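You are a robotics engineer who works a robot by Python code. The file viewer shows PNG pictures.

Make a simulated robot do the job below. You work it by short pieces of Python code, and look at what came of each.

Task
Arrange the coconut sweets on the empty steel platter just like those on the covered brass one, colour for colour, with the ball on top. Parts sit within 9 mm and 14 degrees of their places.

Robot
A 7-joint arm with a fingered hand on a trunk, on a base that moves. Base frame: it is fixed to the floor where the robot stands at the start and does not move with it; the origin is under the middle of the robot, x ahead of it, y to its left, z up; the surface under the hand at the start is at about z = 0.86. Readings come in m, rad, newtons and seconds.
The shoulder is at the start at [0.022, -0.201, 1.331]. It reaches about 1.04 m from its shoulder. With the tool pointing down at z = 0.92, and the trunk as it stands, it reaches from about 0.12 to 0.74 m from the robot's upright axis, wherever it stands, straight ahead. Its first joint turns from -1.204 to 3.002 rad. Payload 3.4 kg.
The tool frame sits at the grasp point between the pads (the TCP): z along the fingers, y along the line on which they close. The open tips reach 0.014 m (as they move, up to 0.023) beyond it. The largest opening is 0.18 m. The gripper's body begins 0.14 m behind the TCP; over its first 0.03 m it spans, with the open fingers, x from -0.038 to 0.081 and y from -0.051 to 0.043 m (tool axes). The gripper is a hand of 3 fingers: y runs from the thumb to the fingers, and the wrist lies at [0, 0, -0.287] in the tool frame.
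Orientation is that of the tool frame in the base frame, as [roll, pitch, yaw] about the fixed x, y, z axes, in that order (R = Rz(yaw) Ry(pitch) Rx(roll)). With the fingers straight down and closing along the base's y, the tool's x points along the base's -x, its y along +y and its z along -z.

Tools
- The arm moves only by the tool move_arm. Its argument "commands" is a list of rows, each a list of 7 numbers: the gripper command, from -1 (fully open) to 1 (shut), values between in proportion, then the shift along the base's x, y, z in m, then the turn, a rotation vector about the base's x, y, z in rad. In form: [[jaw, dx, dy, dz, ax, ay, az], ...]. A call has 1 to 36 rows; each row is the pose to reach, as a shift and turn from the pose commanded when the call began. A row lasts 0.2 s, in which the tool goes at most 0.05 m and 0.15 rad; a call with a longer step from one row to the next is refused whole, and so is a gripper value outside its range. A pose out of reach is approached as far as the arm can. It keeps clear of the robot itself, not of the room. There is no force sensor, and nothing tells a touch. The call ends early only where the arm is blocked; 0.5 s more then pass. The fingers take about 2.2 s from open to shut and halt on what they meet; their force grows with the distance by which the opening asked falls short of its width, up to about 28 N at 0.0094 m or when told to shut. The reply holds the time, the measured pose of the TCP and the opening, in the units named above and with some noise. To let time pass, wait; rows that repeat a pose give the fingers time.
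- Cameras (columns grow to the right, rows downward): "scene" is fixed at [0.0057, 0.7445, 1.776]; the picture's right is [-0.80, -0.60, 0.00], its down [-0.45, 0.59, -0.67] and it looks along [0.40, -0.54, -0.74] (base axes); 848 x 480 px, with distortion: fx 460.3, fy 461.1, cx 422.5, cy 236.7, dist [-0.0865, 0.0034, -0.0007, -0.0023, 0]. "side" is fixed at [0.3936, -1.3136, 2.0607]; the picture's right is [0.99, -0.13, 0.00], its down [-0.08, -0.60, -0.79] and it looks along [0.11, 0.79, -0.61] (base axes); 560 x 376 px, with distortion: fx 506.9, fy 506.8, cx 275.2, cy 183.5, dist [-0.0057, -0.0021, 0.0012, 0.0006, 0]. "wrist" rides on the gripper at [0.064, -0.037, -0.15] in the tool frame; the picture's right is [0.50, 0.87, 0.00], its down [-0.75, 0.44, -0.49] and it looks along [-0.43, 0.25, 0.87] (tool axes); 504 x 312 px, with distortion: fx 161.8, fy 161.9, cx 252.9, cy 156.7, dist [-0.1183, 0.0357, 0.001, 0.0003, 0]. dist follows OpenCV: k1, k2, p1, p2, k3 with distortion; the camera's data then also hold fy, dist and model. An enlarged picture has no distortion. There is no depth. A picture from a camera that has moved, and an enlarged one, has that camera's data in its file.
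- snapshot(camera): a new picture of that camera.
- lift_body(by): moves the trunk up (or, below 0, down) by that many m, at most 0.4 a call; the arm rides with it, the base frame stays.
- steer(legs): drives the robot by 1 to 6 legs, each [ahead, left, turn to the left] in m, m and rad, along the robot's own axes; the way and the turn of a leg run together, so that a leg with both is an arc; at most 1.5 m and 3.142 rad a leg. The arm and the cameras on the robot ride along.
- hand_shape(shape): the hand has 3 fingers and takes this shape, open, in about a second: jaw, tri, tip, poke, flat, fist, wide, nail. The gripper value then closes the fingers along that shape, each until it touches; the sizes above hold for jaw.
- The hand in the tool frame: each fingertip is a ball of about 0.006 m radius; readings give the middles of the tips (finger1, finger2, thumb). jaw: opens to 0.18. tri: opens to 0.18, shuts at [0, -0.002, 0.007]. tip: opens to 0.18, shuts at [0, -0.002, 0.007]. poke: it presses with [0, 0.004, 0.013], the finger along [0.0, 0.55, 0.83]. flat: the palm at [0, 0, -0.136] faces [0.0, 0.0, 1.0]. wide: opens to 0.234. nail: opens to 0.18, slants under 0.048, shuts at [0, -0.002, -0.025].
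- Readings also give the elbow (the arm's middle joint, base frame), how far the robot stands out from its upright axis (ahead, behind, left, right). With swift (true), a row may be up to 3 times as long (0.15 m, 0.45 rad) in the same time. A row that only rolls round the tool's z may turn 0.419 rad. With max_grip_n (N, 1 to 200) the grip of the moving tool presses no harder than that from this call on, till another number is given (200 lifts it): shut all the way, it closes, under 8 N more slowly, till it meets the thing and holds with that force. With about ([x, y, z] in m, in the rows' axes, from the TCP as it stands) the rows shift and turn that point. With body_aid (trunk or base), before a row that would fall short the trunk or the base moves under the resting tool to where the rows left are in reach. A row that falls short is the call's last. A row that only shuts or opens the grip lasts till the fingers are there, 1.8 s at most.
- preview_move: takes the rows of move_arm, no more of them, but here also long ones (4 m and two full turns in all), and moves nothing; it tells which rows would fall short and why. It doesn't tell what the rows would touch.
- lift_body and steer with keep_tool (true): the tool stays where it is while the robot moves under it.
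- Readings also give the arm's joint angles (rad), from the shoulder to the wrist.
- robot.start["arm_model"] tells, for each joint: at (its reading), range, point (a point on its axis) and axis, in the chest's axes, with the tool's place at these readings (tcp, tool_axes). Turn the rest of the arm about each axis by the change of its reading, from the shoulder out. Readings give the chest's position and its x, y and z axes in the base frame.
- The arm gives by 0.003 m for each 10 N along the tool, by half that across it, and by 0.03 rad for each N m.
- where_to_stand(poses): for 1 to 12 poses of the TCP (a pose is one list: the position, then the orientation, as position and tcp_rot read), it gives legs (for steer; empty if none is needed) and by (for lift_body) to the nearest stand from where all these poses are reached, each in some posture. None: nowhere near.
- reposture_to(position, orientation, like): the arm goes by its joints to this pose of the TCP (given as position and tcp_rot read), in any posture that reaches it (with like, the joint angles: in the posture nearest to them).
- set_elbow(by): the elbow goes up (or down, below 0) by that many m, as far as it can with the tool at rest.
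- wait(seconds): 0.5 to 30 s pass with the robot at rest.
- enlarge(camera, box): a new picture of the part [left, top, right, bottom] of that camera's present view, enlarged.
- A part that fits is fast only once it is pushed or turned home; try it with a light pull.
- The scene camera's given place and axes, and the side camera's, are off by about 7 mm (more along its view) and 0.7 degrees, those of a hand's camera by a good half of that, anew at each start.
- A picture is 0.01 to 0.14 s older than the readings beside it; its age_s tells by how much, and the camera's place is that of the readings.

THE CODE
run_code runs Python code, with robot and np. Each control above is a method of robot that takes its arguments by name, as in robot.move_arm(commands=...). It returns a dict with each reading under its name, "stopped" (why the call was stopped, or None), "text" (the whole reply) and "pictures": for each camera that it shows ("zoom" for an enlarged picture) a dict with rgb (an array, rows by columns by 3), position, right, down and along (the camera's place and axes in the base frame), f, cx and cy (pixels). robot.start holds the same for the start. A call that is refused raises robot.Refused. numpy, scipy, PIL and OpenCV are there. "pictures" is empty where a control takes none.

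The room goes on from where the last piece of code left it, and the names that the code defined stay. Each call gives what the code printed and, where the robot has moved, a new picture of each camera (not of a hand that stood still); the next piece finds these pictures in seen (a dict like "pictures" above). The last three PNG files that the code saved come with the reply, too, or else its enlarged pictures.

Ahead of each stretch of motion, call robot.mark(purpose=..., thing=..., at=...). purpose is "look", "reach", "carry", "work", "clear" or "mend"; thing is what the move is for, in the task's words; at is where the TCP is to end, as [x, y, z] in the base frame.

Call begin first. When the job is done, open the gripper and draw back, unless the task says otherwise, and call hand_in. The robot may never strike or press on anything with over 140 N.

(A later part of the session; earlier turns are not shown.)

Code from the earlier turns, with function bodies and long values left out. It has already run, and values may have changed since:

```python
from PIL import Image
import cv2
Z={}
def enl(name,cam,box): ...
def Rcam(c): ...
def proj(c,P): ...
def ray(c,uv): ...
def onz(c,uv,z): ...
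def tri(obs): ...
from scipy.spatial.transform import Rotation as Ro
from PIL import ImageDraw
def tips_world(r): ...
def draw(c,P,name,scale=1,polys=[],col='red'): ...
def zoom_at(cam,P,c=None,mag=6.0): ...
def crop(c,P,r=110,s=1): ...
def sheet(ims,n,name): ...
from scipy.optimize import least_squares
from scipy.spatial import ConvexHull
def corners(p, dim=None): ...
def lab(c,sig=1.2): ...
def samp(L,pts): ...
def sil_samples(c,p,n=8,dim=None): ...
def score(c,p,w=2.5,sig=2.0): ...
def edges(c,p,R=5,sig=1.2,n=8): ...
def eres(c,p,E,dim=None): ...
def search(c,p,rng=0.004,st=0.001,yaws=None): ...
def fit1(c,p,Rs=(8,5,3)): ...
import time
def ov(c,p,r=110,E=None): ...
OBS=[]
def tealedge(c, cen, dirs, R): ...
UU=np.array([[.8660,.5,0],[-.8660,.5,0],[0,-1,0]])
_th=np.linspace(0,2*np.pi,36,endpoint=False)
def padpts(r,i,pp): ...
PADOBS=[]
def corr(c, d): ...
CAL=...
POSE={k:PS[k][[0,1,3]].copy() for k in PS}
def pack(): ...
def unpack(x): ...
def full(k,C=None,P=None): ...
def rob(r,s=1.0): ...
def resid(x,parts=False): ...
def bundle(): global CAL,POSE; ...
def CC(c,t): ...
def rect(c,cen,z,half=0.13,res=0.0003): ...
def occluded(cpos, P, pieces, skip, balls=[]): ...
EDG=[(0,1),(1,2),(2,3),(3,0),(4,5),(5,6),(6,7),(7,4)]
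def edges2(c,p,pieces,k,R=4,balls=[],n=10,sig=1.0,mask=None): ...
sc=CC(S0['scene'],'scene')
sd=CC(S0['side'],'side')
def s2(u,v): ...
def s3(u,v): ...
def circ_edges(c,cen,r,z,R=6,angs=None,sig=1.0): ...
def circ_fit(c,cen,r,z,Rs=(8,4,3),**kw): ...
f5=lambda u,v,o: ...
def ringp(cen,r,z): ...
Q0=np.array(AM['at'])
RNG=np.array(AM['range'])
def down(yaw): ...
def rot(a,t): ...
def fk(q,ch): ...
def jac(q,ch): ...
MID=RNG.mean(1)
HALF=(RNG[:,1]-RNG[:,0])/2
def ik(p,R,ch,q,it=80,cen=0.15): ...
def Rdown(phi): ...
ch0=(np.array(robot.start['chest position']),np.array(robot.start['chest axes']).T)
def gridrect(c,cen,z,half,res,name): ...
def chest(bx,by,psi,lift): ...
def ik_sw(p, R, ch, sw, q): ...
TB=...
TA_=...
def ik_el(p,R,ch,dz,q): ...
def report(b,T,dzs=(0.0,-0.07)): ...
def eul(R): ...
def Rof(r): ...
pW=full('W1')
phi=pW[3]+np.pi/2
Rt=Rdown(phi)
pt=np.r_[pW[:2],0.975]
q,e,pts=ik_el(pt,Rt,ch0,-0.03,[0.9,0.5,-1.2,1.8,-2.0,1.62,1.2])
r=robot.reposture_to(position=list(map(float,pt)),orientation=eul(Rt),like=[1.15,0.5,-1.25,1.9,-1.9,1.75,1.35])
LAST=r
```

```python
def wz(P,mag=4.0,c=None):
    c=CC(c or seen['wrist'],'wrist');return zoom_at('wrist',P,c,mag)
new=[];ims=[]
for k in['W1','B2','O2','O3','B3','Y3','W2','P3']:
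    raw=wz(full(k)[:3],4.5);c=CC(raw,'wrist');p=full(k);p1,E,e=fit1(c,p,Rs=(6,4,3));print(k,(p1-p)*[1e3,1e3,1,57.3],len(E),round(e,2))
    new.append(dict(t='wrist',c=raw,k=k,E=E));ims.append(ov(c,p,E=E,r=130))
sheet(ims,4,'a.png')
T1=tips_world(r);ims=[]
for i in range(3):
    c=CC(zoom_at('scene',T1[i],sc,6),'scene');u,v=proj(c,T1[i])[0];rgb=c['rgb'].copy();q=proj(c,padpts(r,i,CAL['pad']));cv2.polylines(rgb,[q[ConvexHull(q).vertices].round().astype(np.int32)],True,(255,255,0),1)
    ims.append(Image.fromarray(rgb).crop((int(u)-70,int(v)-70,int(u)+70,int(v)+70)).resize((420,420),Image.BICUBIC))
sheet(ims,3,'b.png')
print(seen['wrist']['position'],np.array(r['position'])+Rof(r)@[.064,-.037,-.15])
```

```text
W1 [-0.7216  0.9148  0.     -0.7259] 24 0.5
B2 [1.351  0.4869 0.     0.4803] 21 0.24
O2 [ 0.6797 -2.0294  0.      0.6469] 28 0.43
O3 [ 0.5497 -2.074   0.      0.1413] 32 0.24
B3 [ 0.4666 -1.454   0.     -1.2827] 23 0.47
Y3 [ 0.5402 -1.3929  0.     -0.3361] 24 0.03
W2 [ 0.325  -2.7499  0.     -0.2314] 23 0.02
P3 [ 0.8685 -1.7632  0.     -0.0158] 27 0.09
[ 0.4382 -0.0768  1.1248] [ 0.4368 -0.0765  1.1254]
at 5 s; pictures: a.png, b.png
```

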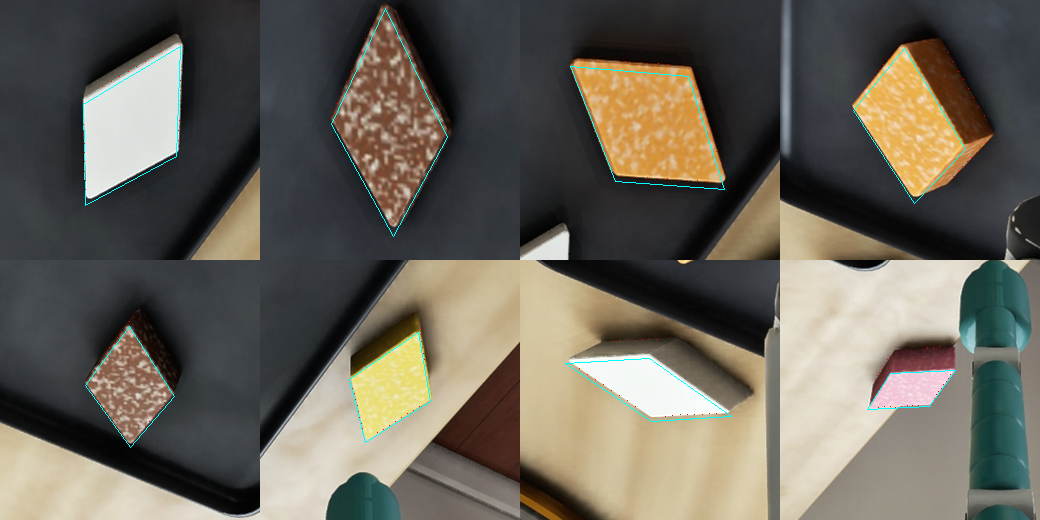

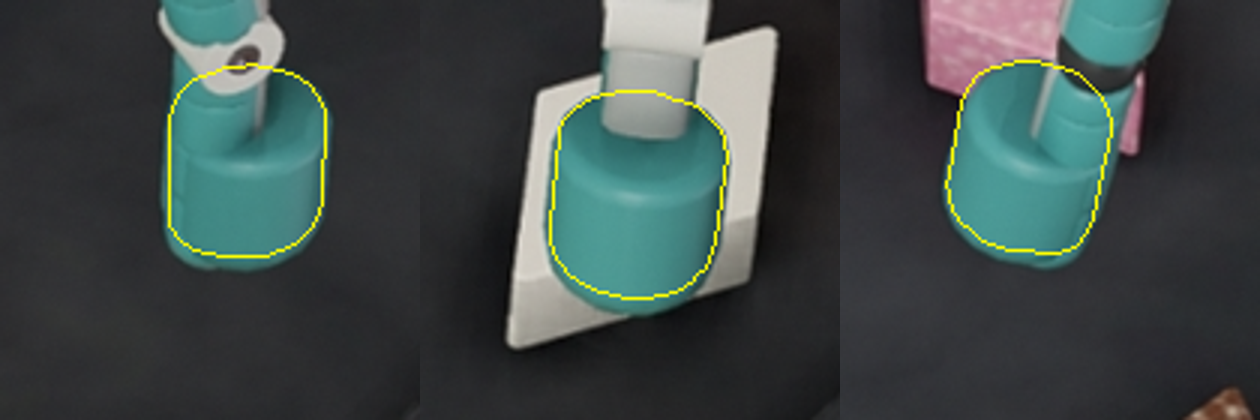

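```python
def edges3(c,p,R=5,pieces=None,k='x',balls=[],n=10,sig=1.0,mask=None,thr=7,sd=None):
    C=corners(p);q=proj(c,C);L=lab(c,sig);out=[];ts=np.arange(-R-1,R+1.01,.25);H,W=L.shape[:2]
    hv=list(ConvexHull(q).vertices);sil={frozenset((a,b)) for a,b in zip(hv,hv[1:]+hv[:1])}
    for i,j in EDG:
        if frozenset((i,j)) not in sil and i>=4: continue
        d=q[j]-q[i];Tn=d/np.linalg.norm(d);N=np.array([Tn[1],-Tn[0]])
        if i>=4 and abs((q[i]-q[i-4])@N)<R+2: continue
        tt=np.linspace(.12,.88,n);P3=C[i]+tt[:,None]*(C[j]-C[i])
        oc=occluded(np.array(c['position']),P3,pieces,k,balls) if pieces else np.zeros(n,bool)
        if oc.all(): continue
        for P in proj(c,P3[~oc]):
            if not(R+5<P[0]<W-R-5 and R+5<P[1]<H-R-5): continue
            if mask is not None and mask[int(P[1]),int(P[0])]: continue
            pr=samp(L,P+np.arange(-4,4.1,2)[:,None,None]*Tn+ts[None,:,None]*N).mean(0);g=np.linalg.norm(pr[8:]-pr[:-8],axis=1);m=g.argmax()
            if 0<m<len(g)-1 and g[m]>thr: out.append((i,j,*(P+ts[m+4]*N)))
    return np.array(out).reshape(-1,4)
def fit3(c,p,Rs=(8,5,3),**kw):
    p=np.array(p,float)
    for R in Rs:
        E=edges3(c,p,R,**kw)
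        if len(E)<8: return p,E,99
        r=least_squares(lambda x:eres(c,np.array([x[0],x[1],p[2],x[2]]),E),p[[0,1,3]],loss='cauchy',f_scale=1.0,x_scale=[.001,.001,.03]);p[[0,1,3]]=r.x
    return p,E,np.median(abs(r.fun))
for o in OBS:
    if o['t']=='wrist': o['v']=0
for o in PADOBS: o['v']=0
for o in new: o['v']=1;OBS.append(o)
ims=[]
for o in OBS:
    if o['t']=='wrist':
        c=CC(o['c'],'wrist');p=full(o['k'])
        if o['v']==1: p=p+[.0006,-.0018,0,0]
        p1,o['E'],e=fit3(c,p,Rs=(5,4,3));ims.append(ov(c,p1,E=o['E']));print(o['k'],o['v'],(p1-full(o['k']))*[1e3,1e3,1,57.3],len(o['E']),round(e,2))
sheet(ims,6,'a.png')
def padobs(cam,raw,r,i,ang,v,off=(0,0)):
    c=CC(raw,cam);m=tealedge(c,None,None,None).astype(np.uint8);m=cv2.morphologyEx(cv2.morphologyEx(m,cv2.MORPH_CLOSE,np.ones((3,3))),cv2.MORPH_OPEN,np.ones((3,3)))
    q=proj(c,padpts(r,i,CAL['pad']))+off;hm=np.zeros_like(m);cv2.fillConvexPoly(hm,q[ConvexHull(q).vertices].round().astype(np.int32),1);hm=cv2.dilate(hm,np.ones((17,17)))
    yy,xx=np.nonzero(m&hm);X=np.c_[xx,yy];out=[];L=lab(c,1.0)
    for a in np.radians(ang):
        n=np.array([np.cos(a),np.sin(a)]);s=X@n;P=X[s>s.max()-0.7].mean(0);ts=np.arange(-3,4.01,.25)
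        pr=samp(L,P+ts[:,None]*n);g=np.linalg.norm(pr[4:]-pr[:-4],axis=1);out.append([*n,(P@n)+ts[g.argmax()+2]])
    return dict(t=cam,c=raw,i=i,r=r,S=np.array(out),v=v)
for i in range(3): PADOBS.append(padobs('scene',zoom_at('scene',T1[i],sc,6),r,i,np.arange(20,171,15),1))
NV=2
def pack():
    return np.r_[CAL['scene'],CAL['side'],CAL['wrist'],CAL['zt'],CAL['ztray'],CAL['dim'],CAL['pad'],np.concatenate([POSE[k] for k in POSE]),np.zeros(6*NV)]
def resid(x,parts=False):
    C,P=unpack(x);V=x[29+3*len(POSE):].reshape(-1,6);out=[]
    for o in OBS: out.append(rob(eres(corr(o['c'],C[o['t']]+(V[o['v']] if o['t']=='wrist' else 0)),full(o['k'],C,P),o['E'],C['dim']))/1.5)
    for o in PADOBS:
        q=proj(corr(o['c'],C[o['t']]),padpts(o['r'],o['i'],C['pad']));out.append(rob((q@o['S'][:,:2].T).max(0)-o['S'][:,2],2.0)/(3.0 if o['t']!='wrist' else 6))
    for t,s in(('scene',1),('side',1),('wrist',.6)): out.append(C[t]/(np.array([.004,.004,.007,.007,.007,.007])*s))
    out.append((C['pad']-[.012,.006,.003,.003,.006,0.1])/[.002,.002,.003,.002,.0005,.2]);out.append((V/[.0005,.0005,.0005,.002,.002,.002]).ravel())
    return out if parts else np.concatenate(out)
def bundle():
    global CAL,POSE
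    x=pack();st=np.full(len(x),1e-5)
    for it in range(5):
        r0=resid(x);J=np.array([(resid(x+np.eye(len(x))[i]*1e-6)-r0)/1e-6 for i in range(len(x))]).T
        dx=np.linalg.lstsq(J,-r0,rcond=None)[0]
        for s in(1,.5,.25,.1):
            if (resid(x+s*dx)**2).sum()<(r0**2).sum(): x=x+s*dx;break
    CAL,POSE=unpack(x);print(CAL);print('sd',np.sqrt(np.diag(np.linalg.inv(J.T@J)))[:32]);print('V',x[-6*NV:]);print([round(float(np.std(a)),2) for a in resid(x,True)])
old={k:full(k) for k in POSE};t=time.time();bundle();print(time.time()-t)
for k in POSE:print(k,full(k),(full(k)-old[k])*[1e3,1e3,1e3,57.3])
```

```text
B1 0 [ 0.3803 -0.6495  0.      1.3532] 33 0.34
O1 0 [-0.1353  0.0493  0.      0.155 ] 59 0.25
O2 0 [-0.165  -0.0374  0.      0.1796] 60 0.19
W1 0 [ 0.0046 -0.2373  0.     -0.0536] 60 0.25
B2 0 [-0.3025  0.0673  0.      0.3096] 40 0.24
P2 0 [0.0295 0.1182 0.     0.2394] 60 0.25
G1 0 [-0.2344 -0.0947  0.      0.38  ] 57 0.26
Y1 0 [-0.5991  0.417   0.     -1.1548] 48 0.37
G2 0 [-0.1151  0.0366  0.      0.5218] 41 0.08
O3 0 [-0.2649  0.0702  0.      0.4502] 50 0.27
W2 0 [-0.1954 -0.1566  0.     -0.0414] 52 0.08
P1 0 [-0.2779 -0.1978  0.      0.2853] 53 0.24
P3 0 [ 0.2045  0.1587  0.     -0.3796] 49 0.26
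W1 1 [ 0.8775 -2.2122  0.      0.0142] 50 0.74
B2 1 [ 1.0501 -1.8453  0.      0.3331] 44 0.2
O2 1 [ 0.7607 -2.4148  0.     -0.4971] 34 0.53
O3 1 [ 0.4838 -2.14    0.      0.1664] 59 0.25
B3 1 [ 0.937  -1.5071  0.      0.1573] 43 0.22
Y3 1 [ 0.7124 -1.6997  0.      0.0821] 42 0.33
W2 1 [ 0.2742 -2.7473  0.     -0.08  ] 48 0.12
P3 1 [ 0.8345 -1.613   0.     -0.0009] 56 0.02
{'scene': array([ 0.0016, -0.0027,  0.0035, -0.0009,  0.0041,  0.0004]), 'side': array([-0.0071,  0.0012,  0.0047, -0.0002, -0.0006,  0.0007]), 'wrist': array([-0.0021, -0.0027, -0.0029,  0.0067, -0.0019,  0.0029]), 'zt': np.float64(0.8612579447666703), 'ztray': np.float64(0.8652745429295671), 'dim': array([0.0343, 0.0198, 0.0149]), 'pad': array([0.0108, 0.0055, 0.0033, 0.004 , 0.0061, 0.1393])}
sd [0.0012 0.0009 0.0014 0.0006 0.0009 0.0008 0.0013 0.0012 0.0019 0.0007 0.0009 0.0009 0.0003 0.0005 0.0007 0.0014 0.0014 0.0014 0.0008 0.0008 0.0001 0.0001
 0.0001 0.0004 0.0005 0.0012 0.0017 0.0004 0.0683 0.0007 0.0006 0.0089]
V [-0.0005 -0.0001 -0.0001  0.0008  0.0015  0.001   0.0005  0.0002  0.0001  0.     -0.0017 -0.0002]
[0.24, 0.14, 0.2, 0.1, 0.24, 0.14, 0.17, 0.52, 0.23, 0.14, 0.16, 0.12, 0.28, 0.18, 0.16, 0.29, 0.2, 0.15, 0.13, 0.22, 0.21, 0.13, 0.26, 0.18, 0.45, 0.4, 0.15, 0.3, 0.14, 0.32, 0.28, 0.37, 0.12, 0.22, 0.18, 0.23, 0.19, 0.23, 0.3, 0.17, 0.14, 0.17, 0.2, 0.31, 0.19, 0.25, 0.19, 0.17, 0.2, 0.14, 0.16, 0.23, 0.24, 0.24, 0.27, 0.16, 0.13, 0.15, 0.17, 0.15, 0.19, 0.15, 0.18, 0.23, 0.44, 0.77, 0.96, 0.36, 0.56]
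12.27097773551941
Y1 [ 0.8489 -0.2411  0.8761 -0.0797] [-1.6721 -1.1175  1.2035 -0.2494]
Y2 [ 0.8334 -0.1439  0.8761  2.398 ] [-1.3761 -1.5821  1.2035 -0.1103]
G1 [ 0.757  -0.3104  0.8761  1.665 ] [-1.2594 -0.7676  1.2035  0.0465]
G2 [0.7585 0.0393 0.8761 0.2439] [-0.694  -2.2779  1.2035  0.0222]
P1 [0.8801 0.1802 0.8761 2.2188] [-1.1133 -3.0252  1.2035 -0.053 ]
P2 [ 0.5889 -0.1464  0.8801  2.7632] [-0.2902 -1.2201  1.2863 -0.0671]
O1 [ 0.4668 -0.2912  0.8801  2.1899] [-0.0357 -0.4491  1.2863 -0.0368]
B1 [ 0.2871 -0.3147  0.8761  2.3144] [ 1.1801 -0.736   1.2035  0.8686]
B2 [ 0.4923 -0.0525  0.8801  1.9636] [ 0.1997 -1.4162  1.2863  0.1476]
O2 [ 0.3927 -0.0908  0.8801  3.0349] [ 0.6877 -1.2711  1.2863 -0.0717]
W1 [ 0.4021 -0.0134  0.8801  1.5284] [ 0.7246 -1.7303  1.2863 -0.1819]
G3 [ 0.3006 -0.067   0.8761  0.5642] [ 1.1444 -1.2446  1.2035 -0.0836]
O3 [0.6393 0.1053 0.8801 1.6345] [-0.2803 -2.4496  1.2863 -0.1689]
W2 [0.6525 0.2176 0.8761 0.0232] [ 0.0857 -2.937   1.2035 -0.0693]
W3 [0.5629 0.2495 0.8761 2.4698] [ 0.3786 -2.9049  1.2035  0.0129]
B3 [0.4491 0.1326 0.8801 1.8908] [ 0.7914 -2.0268  1.2863 -0.07  ]
Y3 [0.3287 0.0966 0.8761 1.7155] [ 1.2972 -1.8657  1.2035 -0.0548]
P3 [0.309  0.271  0.8761 1.0801] [ 1.7036 -2.571   1.2035 -0.0694]
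at 5 s; pictures: a.png
```

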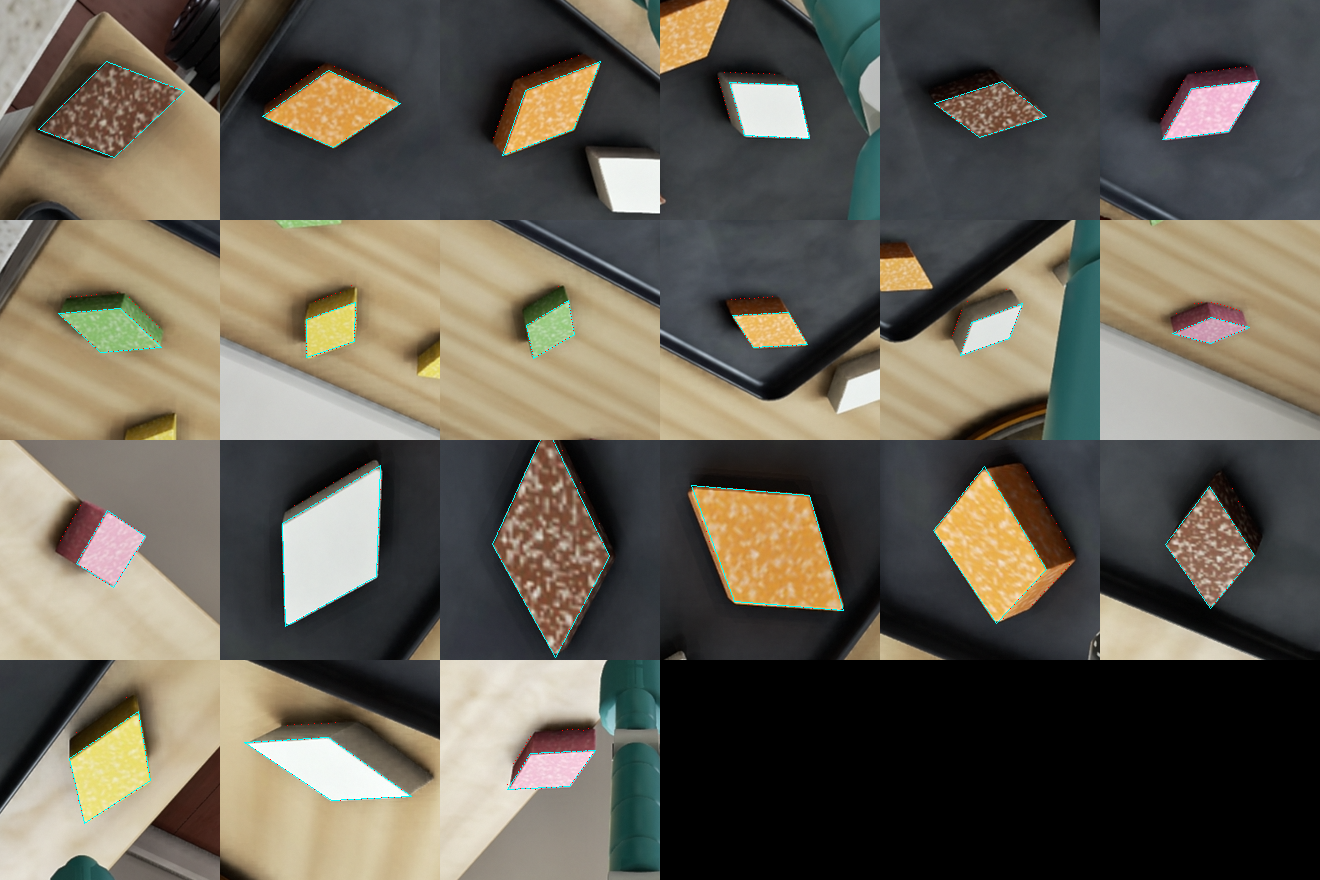

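```python
from scipy.spatial.transform import Slerp
ST=dict(p=pt.copy(),R=Rt.copy(),g=-1.0)
def gof(op): return float(np.clip(1-op/0.09,-1,1))
def rows_of(path):
    return [[float(g),*map(float,p-ST['p']),*map(float,Ro.from_matrix(R@ST['R'].T).as_rotvec())] for p,R,g in path]
def run(path,preview=True,**kw):
    global LAST
    rows=rows_of(path)
    if preview:
        pv=robot.preview_move(commands=rows)['text']
        if 'short' in pv.split('\n')[0] and 'would fall short' in pv: raise RuntimeError(pv)
    r=robot.move_arm(commands=rows,**kw);LAST=r
    ST.update(p=path[-1][0].copy(),R=path[-1][1].copy(),g=path[-1][2])
    print('t',r['time_s'],'stop',r['stopped'],'poserr mm',((np.array(r['position'])-ST['p'])*1e3).round(1),'rot',Ro.from_matrix(Rof(r)@ST['R'].T).as_rotvec().round(3),'w',r['gripper_width'],'q',r['joint angles'],'el',r['elbow'])
    if r['stopped']: print(r['text'])
    return r
pW=full('W1');pg=np.r_[pW[:2],0.8895];Rg=Rdown(pW[3]+np.pi/2)
path=[]
for i,zz in enumerate([.972,.965,.955,.945,.935,.925,.915,.906,.898,.892,.8895]):
    path.append((np.r_[pg[:2],zz],Rg,max(-1,min(gof(.058),-1+(i+1)*0.19))))
r=run(path);print(r['fingertips'])
```

```text
t 7.4 stop None poserr mm [-0.5  0.7  0.4] rot [0.    0.006 0.002] w 0.0576 q [1.08, 0.508, -1.37, 1.848, -1.998, 1.639, 1.319] el [0.3338, -0.357, 1.1671]
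[[0.0295, 0.0176, 0.007], [-0.0299, 0.0176, 0.0079], [-0.0007, -0.0363, 0.0064]]
at 7 s; pictures: scene, wrist, side
```

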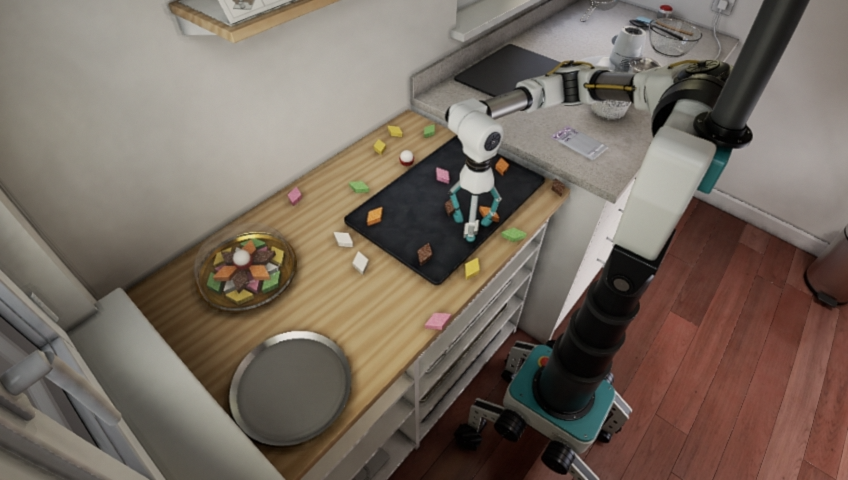

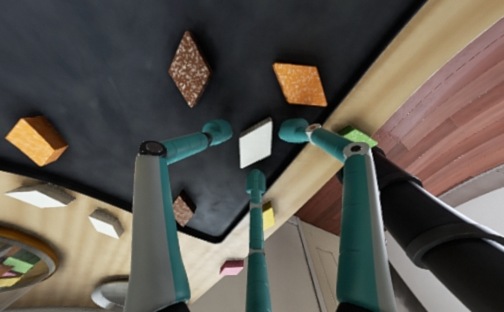

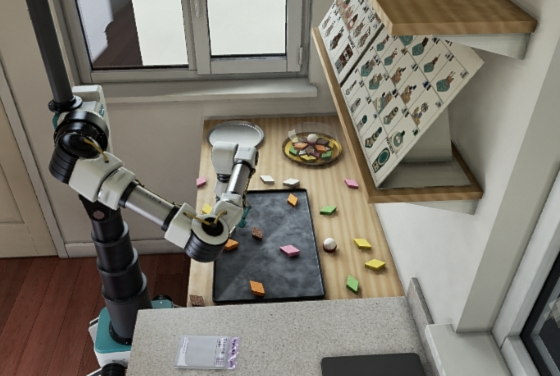

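```python
T2=tips_world(r);print(T2)
raw=wz(pW[:3],3.5);c=CC(raw,'wrist');p1,E,e=fit3(c,pW,Rs=(6,4,3));print((p1-pW)*[1e3,1e3,1,57.3],len(E),e)
draw(c,T2,'a.png',2,polys=[corners(pW)[:4]])
zs=zoom_at('scene',pW[:3]+[0,0,.06],sc,4.5);c2=CC(zs,'scene');draw(c2,T2,'b.png',2,polys=[corners(pW)[:4]])
zs2=zoom_at('side',pW[:3]+[0,0,.03],sd,6);c3=CC(zs2,'side');draw(c3,T2,'c.png',2,polys=[corners(pW)[:4]]);
```

```text
[[ 0.3828 -0.0415  0.883 ]
 [ 0.3852  0.0179  0.8821]
 [ 0.4379 -0.0135  0.8833]]
[-0.5238 -1.8177  0.     -0.0084] 50 0.03509953983133898
at 7 s; pictures: a.png, b.png, c.png
```

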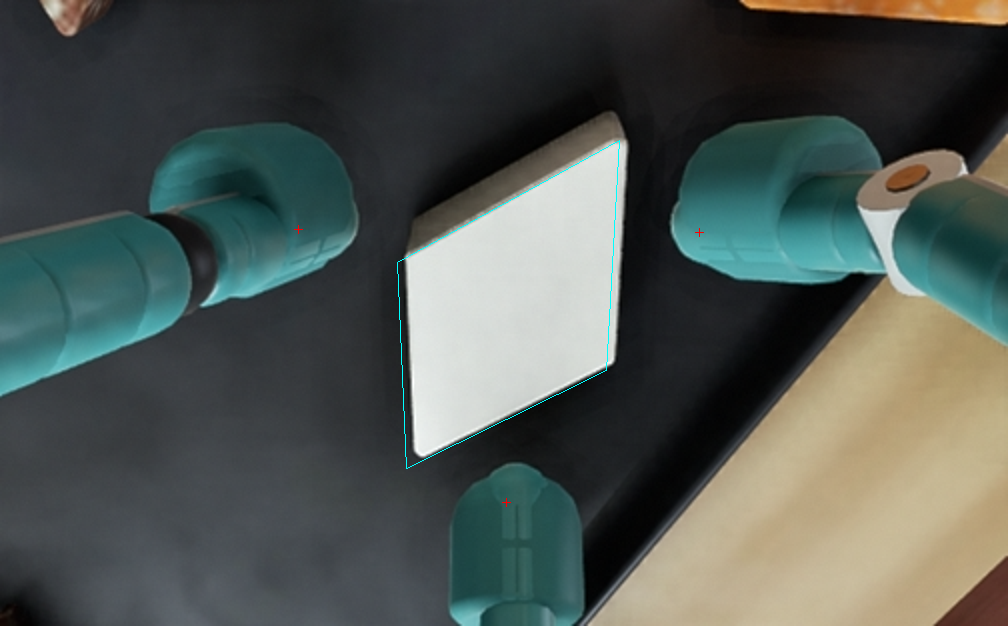

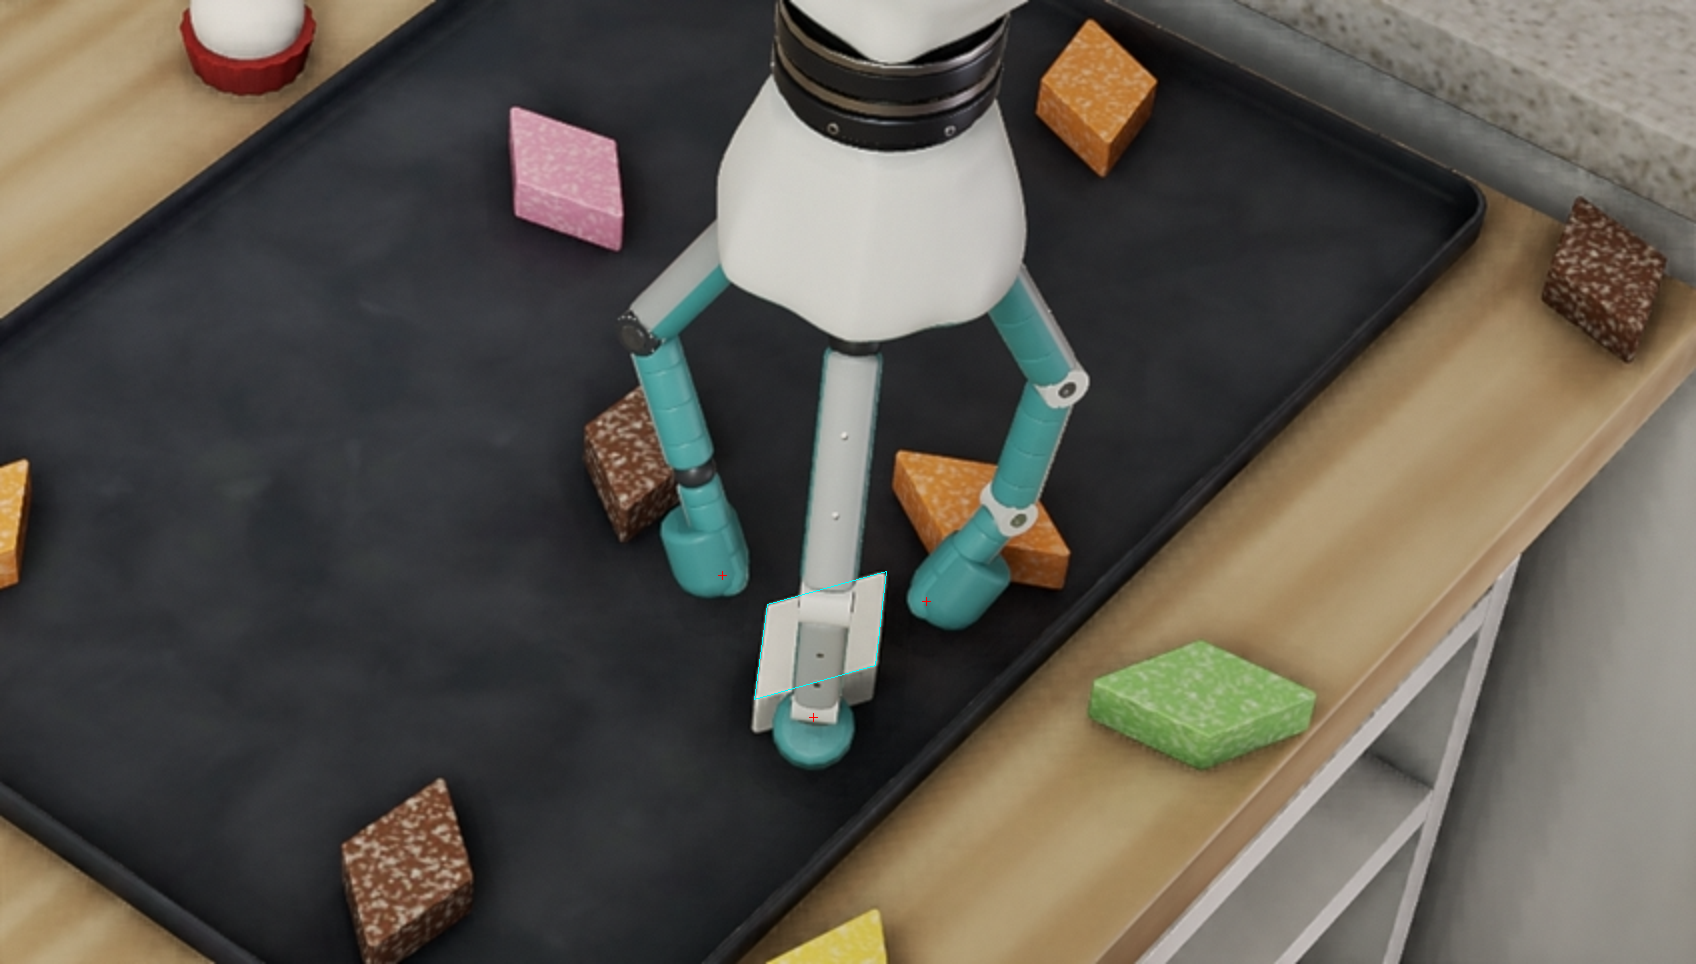

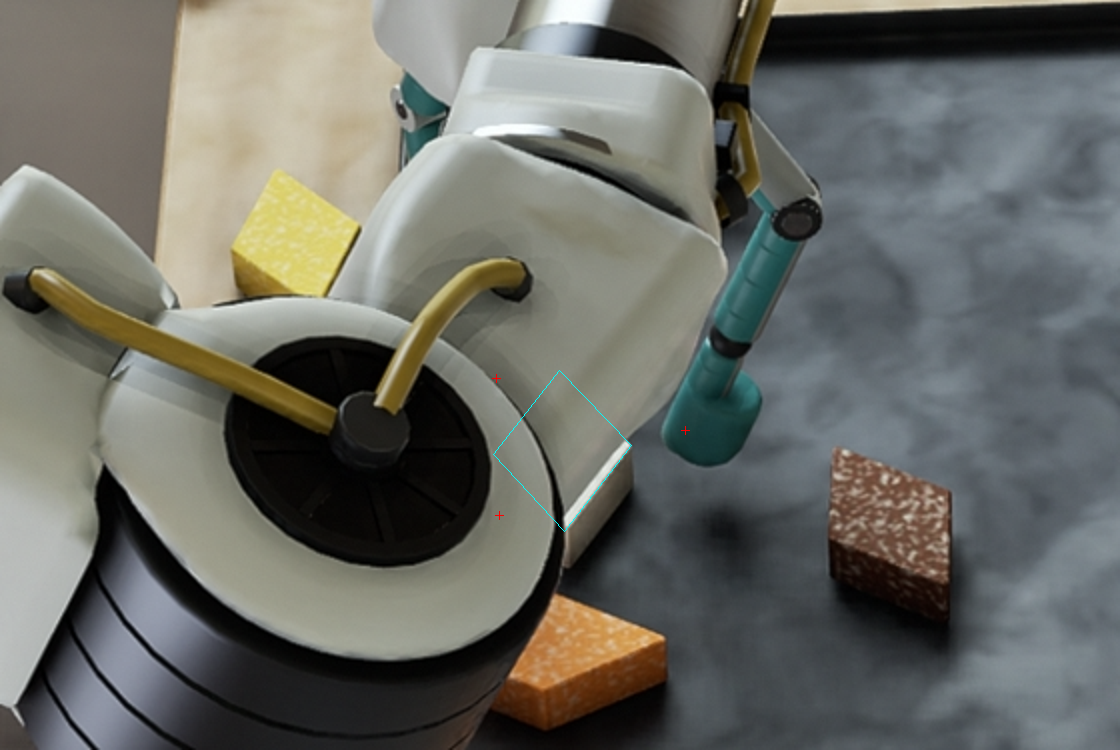

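```python
def padpts2(r,i,pp,tilt):
    rho,off,zb,cr,rb=pp[:5]
    R=Rof(r);t=np.array(r['fingertips'])[i];u=UU[i];w=np.cross([0,0,1],u)
    ax=np.array([0,0,1])*np.cos(tilt)+u*np.sin(tilt);uo=u*np.cos(tilt)-np.array([0,0,1])*np.sin(tilt)
    ring=np.outer(np.cos(_th),uo)+np.outer(np.sin(_th),w);pts=[]
    for ph in np.linspace(0,np.pi/2,6):
        pts.append(t+uo*off+ring*(rho-cr+cr*np.cos(ph))+ax*(zb-cr+cr*np.sin(ph)))
        pts.append(t+uo*off+ring*(rho-.002+.002*np.cos(ph))+ax*(zb-.022-.002*np.sin(ph)))
    for ph in np.linspace(0,np.pi/2,7): pts.append(t+rb*(ring*np.cos(ph)+ax*np.sin(ph)))
    return np.concatenate(pts)@R.T+np.array(r['position'])
views=[(CC(zoom_at('scene',T2[0],sc,7),'scene'),0),(CC(zoom_at('scene',T2[2],sc,7),'scene'),2),(c3,2),(CC(wz(T2[0],5),'wrist'),0),(CC(wz(T2[2],5),'wrist'),2),(CC(wz(T2[1],5),'wrist'),1)]
ims=[]
for cc,i in views:
    s=3;u,v=proj(cc,T2[i])[0];rr=60 if cc['f']>1500 else 130
    im=Image.fromarray(cc['rgb']).resize((cc['rgb'].shape[1]*s,cc['rgb'].shape[0]*s),Image.BICUBIC);d=ImageDraw.Draw(im)
    q=(proj(cc,padpts2(r,i,[.012,.006,.0035,.004,.006],np.radians(-30)))+.5)*s-.5;h=q[ConvexHull(q).vertices];d.line([tuple(x) for x in h]+[tuple(h[0])],fill='yellow')
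    ims.append(im.crop((int(u-rr)*s,int(v-rr)*s,int(u+rr)*s,int(v+rr)*s)).resize((500,500),Image.BICUBIC))
sheet(ims,3,'a.png')
# joints of the thumb / finger 1 in their radial planes
def inplane(cc,uv,r,i):
    R=Rof(r);p=np.array(r['position']);n=R@np.cross([0,0,1],UU[i]);d=ray(cc,uv)[0];t=((p-cc['position'])@n)/(d@n);X=R.T@(cc['position']+t*d-p);return X@UU[i],X[2]
print('thumb PIP,DIP',inplane(c3,s2(795,205),r,2),inplane(c3,s2(732,340),r,2))
print('f1 PIP,DIP',inplane(c2,s2(1061,378),r,0),inplane(c2,s2(1010,510),r,0))
print('open f2',[inplane(CC(Z['hand_scene'],'scene'),uv,robot.start,1) for uv in([418,50],[321,158],[280,241])])
```

```text
thumb PIP,DIP (np.float64(0.0699489464857364), np.float64(-0.07665606615506085)) (np.float64(0.05073590992167971), np.float64(-0.027941584690715143))
f1 PIP,DIP (np.float64(0.06922464227109176), np.float64(-0.07288550431121758)) (np.float64(0.05899996793436554), np.float64(-0.022696631121869176))
open f2 [(np.float64(0.034593683781231475), np.float64(-0.13941484028601187)), (np.float64(0.07613842920717884), np.float64(-0.07879554532596265)), (np.float64(0.09156547088677665), np.float64(-0.02967227291000182))]
at 7 s; pictures: a.png
```

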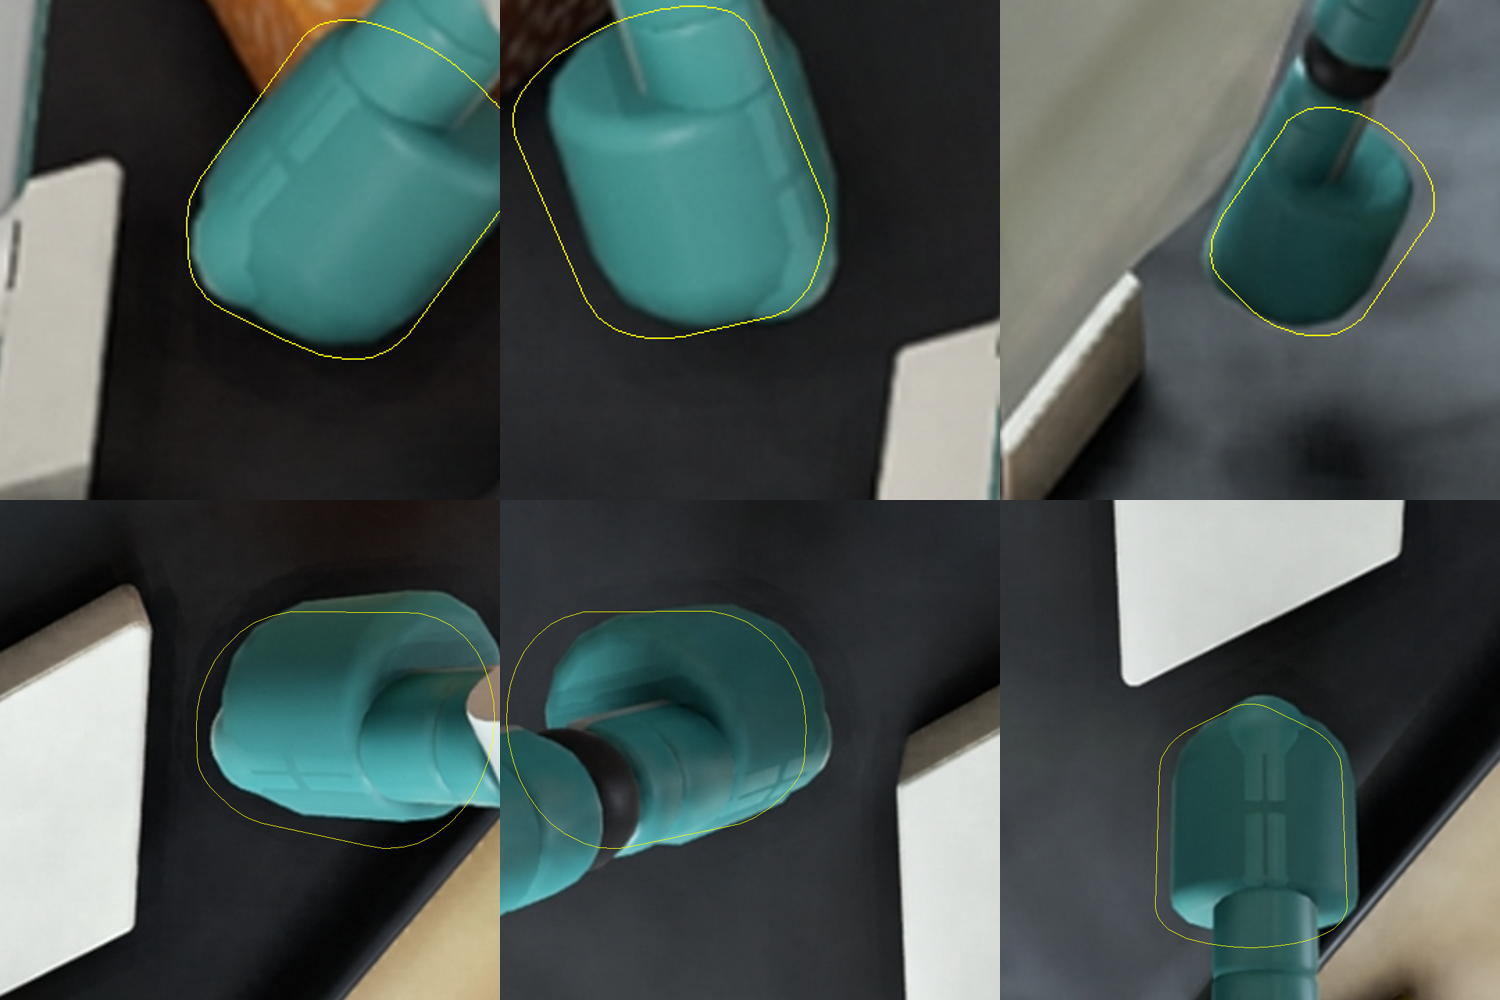

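```python
pg=np.r_[pW[:2]+[.0003,-.001],0.8830]
r=run([(np.r_[pg[:2],.886],Rg,ST['g']),(pg,Rg,ST['g'])]);print(r['fingertips']);T2=tips_world(r);print(T2)
zs=zoom_at('scene',pW[:3]+[0,0,.01],sc,7);c2=CC(zs,'scene');draw(c2,T2,'b.png',2,polys=[corners(pW)[:4]])
zs2=zoom_at('side',T2[2],sd,7);c3=CC(zs2,'side');draw(c3,T2,'c.png',2,polys=[corners(pW)[:4]]);
```

```text
t 8.4 stop None poserr mm [ 0.2 -0.6 -0.1] rot [0.    0.006 0.002] w 0.0578 q [1.073, 0.511, -1.374, 1.843, -2.007, 1.628, 1.314] el [0.33, -0.3623, 1.1659]
[[0.0295, 0.0176, 0.007], [-0.0303, 0.0179, 0.0063], [-0.0007, -0.0363, 0.0064]]
[[ 0.3838 -0.0438  0.876 ]
 [ 0.3859  0.016   0.8767]
 [ 0.4389 -0.0158  0.8763]]
at 8 s; pictures: scene, wrist, side, b.png, c.png
```

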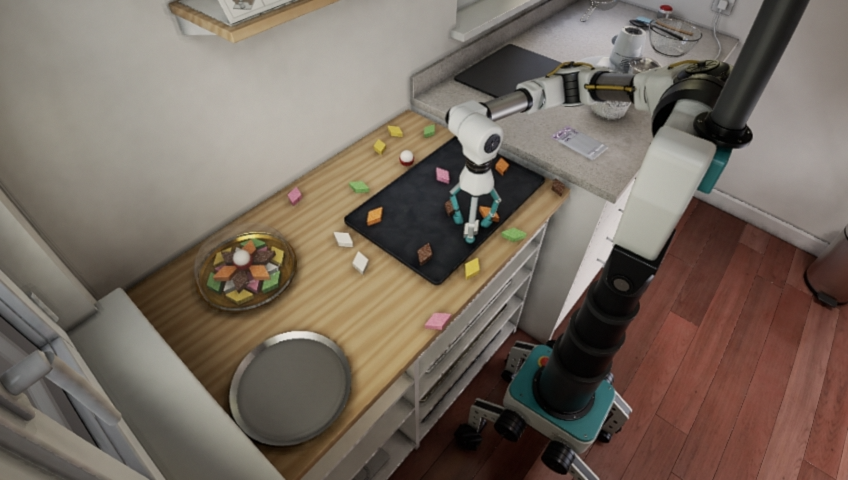

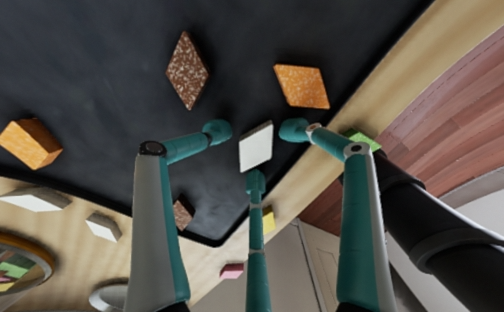

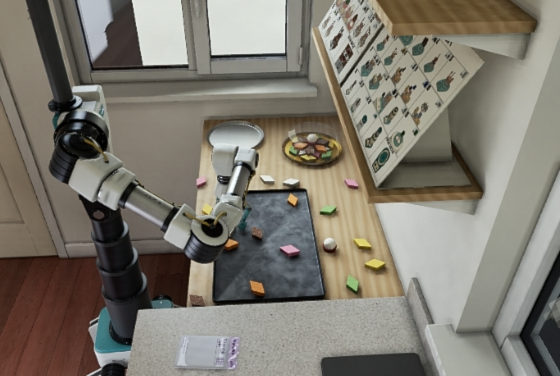

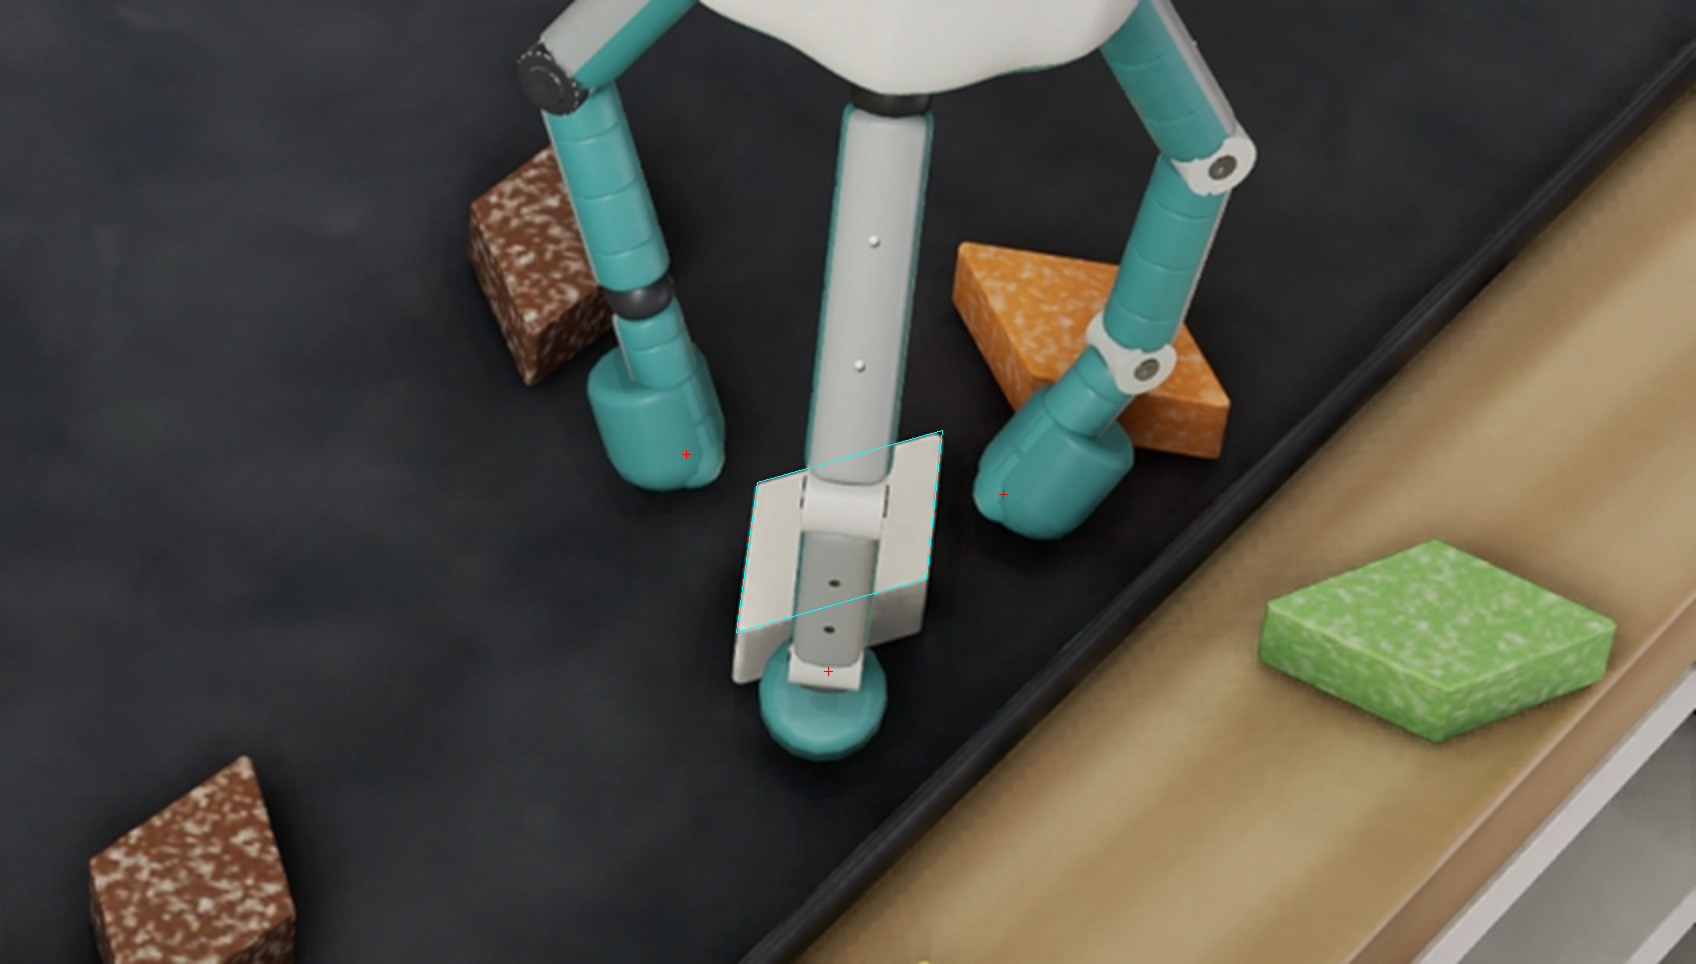

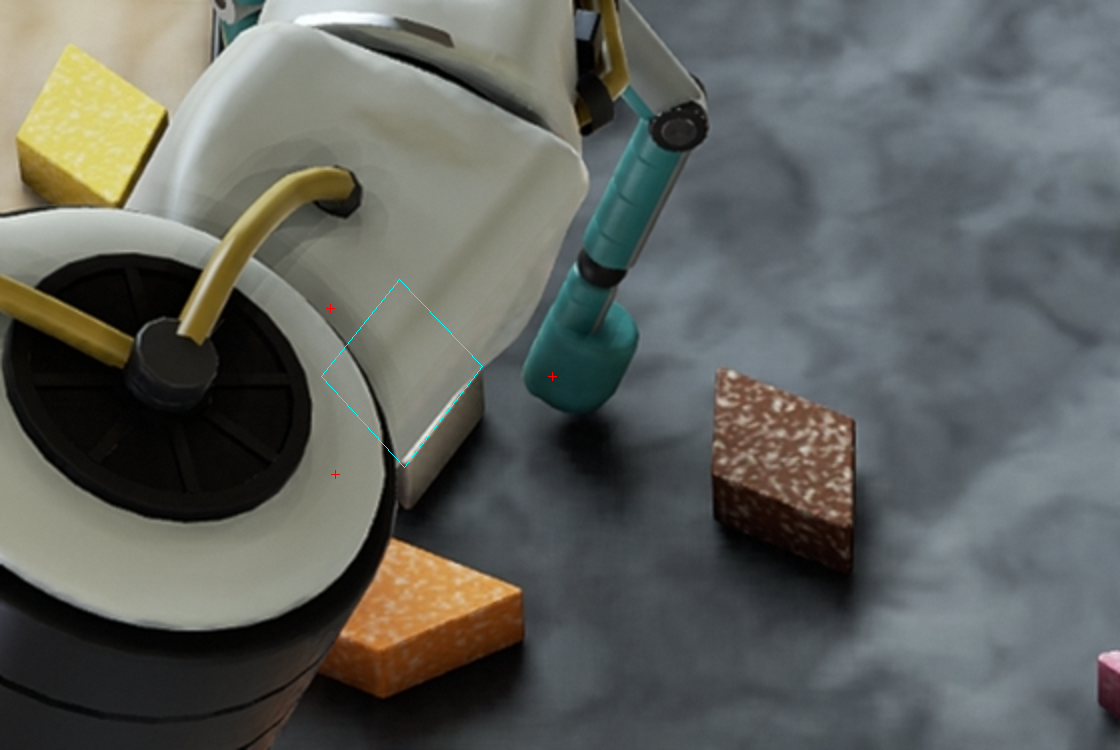

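```python
r=run([(pg,Rg,1.0)],max_grip_n=5);print(r['text']);T2=tips_world(r);print(T2)
raw=wz(pW[:3],3.5);c=CC(raw,'wrist');p1,E,e=fit3(c,pW+[-.0005,-.0018,0,0],Rs=(6,4,3));print((p1-pW)*[1e3,1e3,1,57.3],len(E),e)
draw(c,T2,'a.png',2,polys=[corners(p1)[:4]])
zs=zoom_at('scene',pW[:3]+[0,0,.01],sc,7);c2=CC(zs,'scene');draw(c2,T2,'b.png',2,polys=[corners(pW)[:4]])
zs2=zoom_at('side',T2[2],sd,7);c3=CC(zs2,'side');draw(c3,T2,'c.png',2,polys=[corners(pW)[:4]]);
```

```text
t 9.7 stop None poserr mm [ 0.2 -0.8 -0.4] rot [0.    0.006 0.002] w 0.0383 q [1.072, 0.511, -1.374, 1.843, -2.007, 1.628, 1.314] el [0.33, -0.3623, 1.1659]
time_s: 9.7
position: [0.4026, -0.0152, 0.8826]
tcp_rot: [3.136, 0.0, -1.611]
gripper_width: 0.0383
shape: jaw
fingertips: [[0.0213, 0.0116, 0.0075], [-0.0219, 0.0132, 0.0063], [0.0003, -0.0242, 0.0069]]
joint angles: [1.072, 0.511, -1.374, 1.843, -2.007, 1.628, 1.314]
elbow: [0.33, -0.3623, 1.1659]
joints allow a turn about the tool's z of: [1.92, -4.363]
trunk travel left (down, up): [-0.437, 0.105]
robot x, y, heading: [0.0008, -0.0012, -0.001]
stands out: [0.513, 0.262, 0.244, 0.436]
chest position: [0.0048, -0.0036, 1.3315]
chest axes: [[1.0, 0.0, -0.0093], [0.0, 1.0, 0.0031], [0.0093, -0.0031, 1.0]]
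[[ 0.3901 -0.036   0.8752]
 [ 0.3903  0.0072  0.8764]
 [ 0.4267 -0.0165  0.8756]]
[-0.033  -0.7504  0.      0.4128] 50 0.25977507777453746
at 10 s; pictures: scene, wrist, side, a.png, b.png, c.png
```

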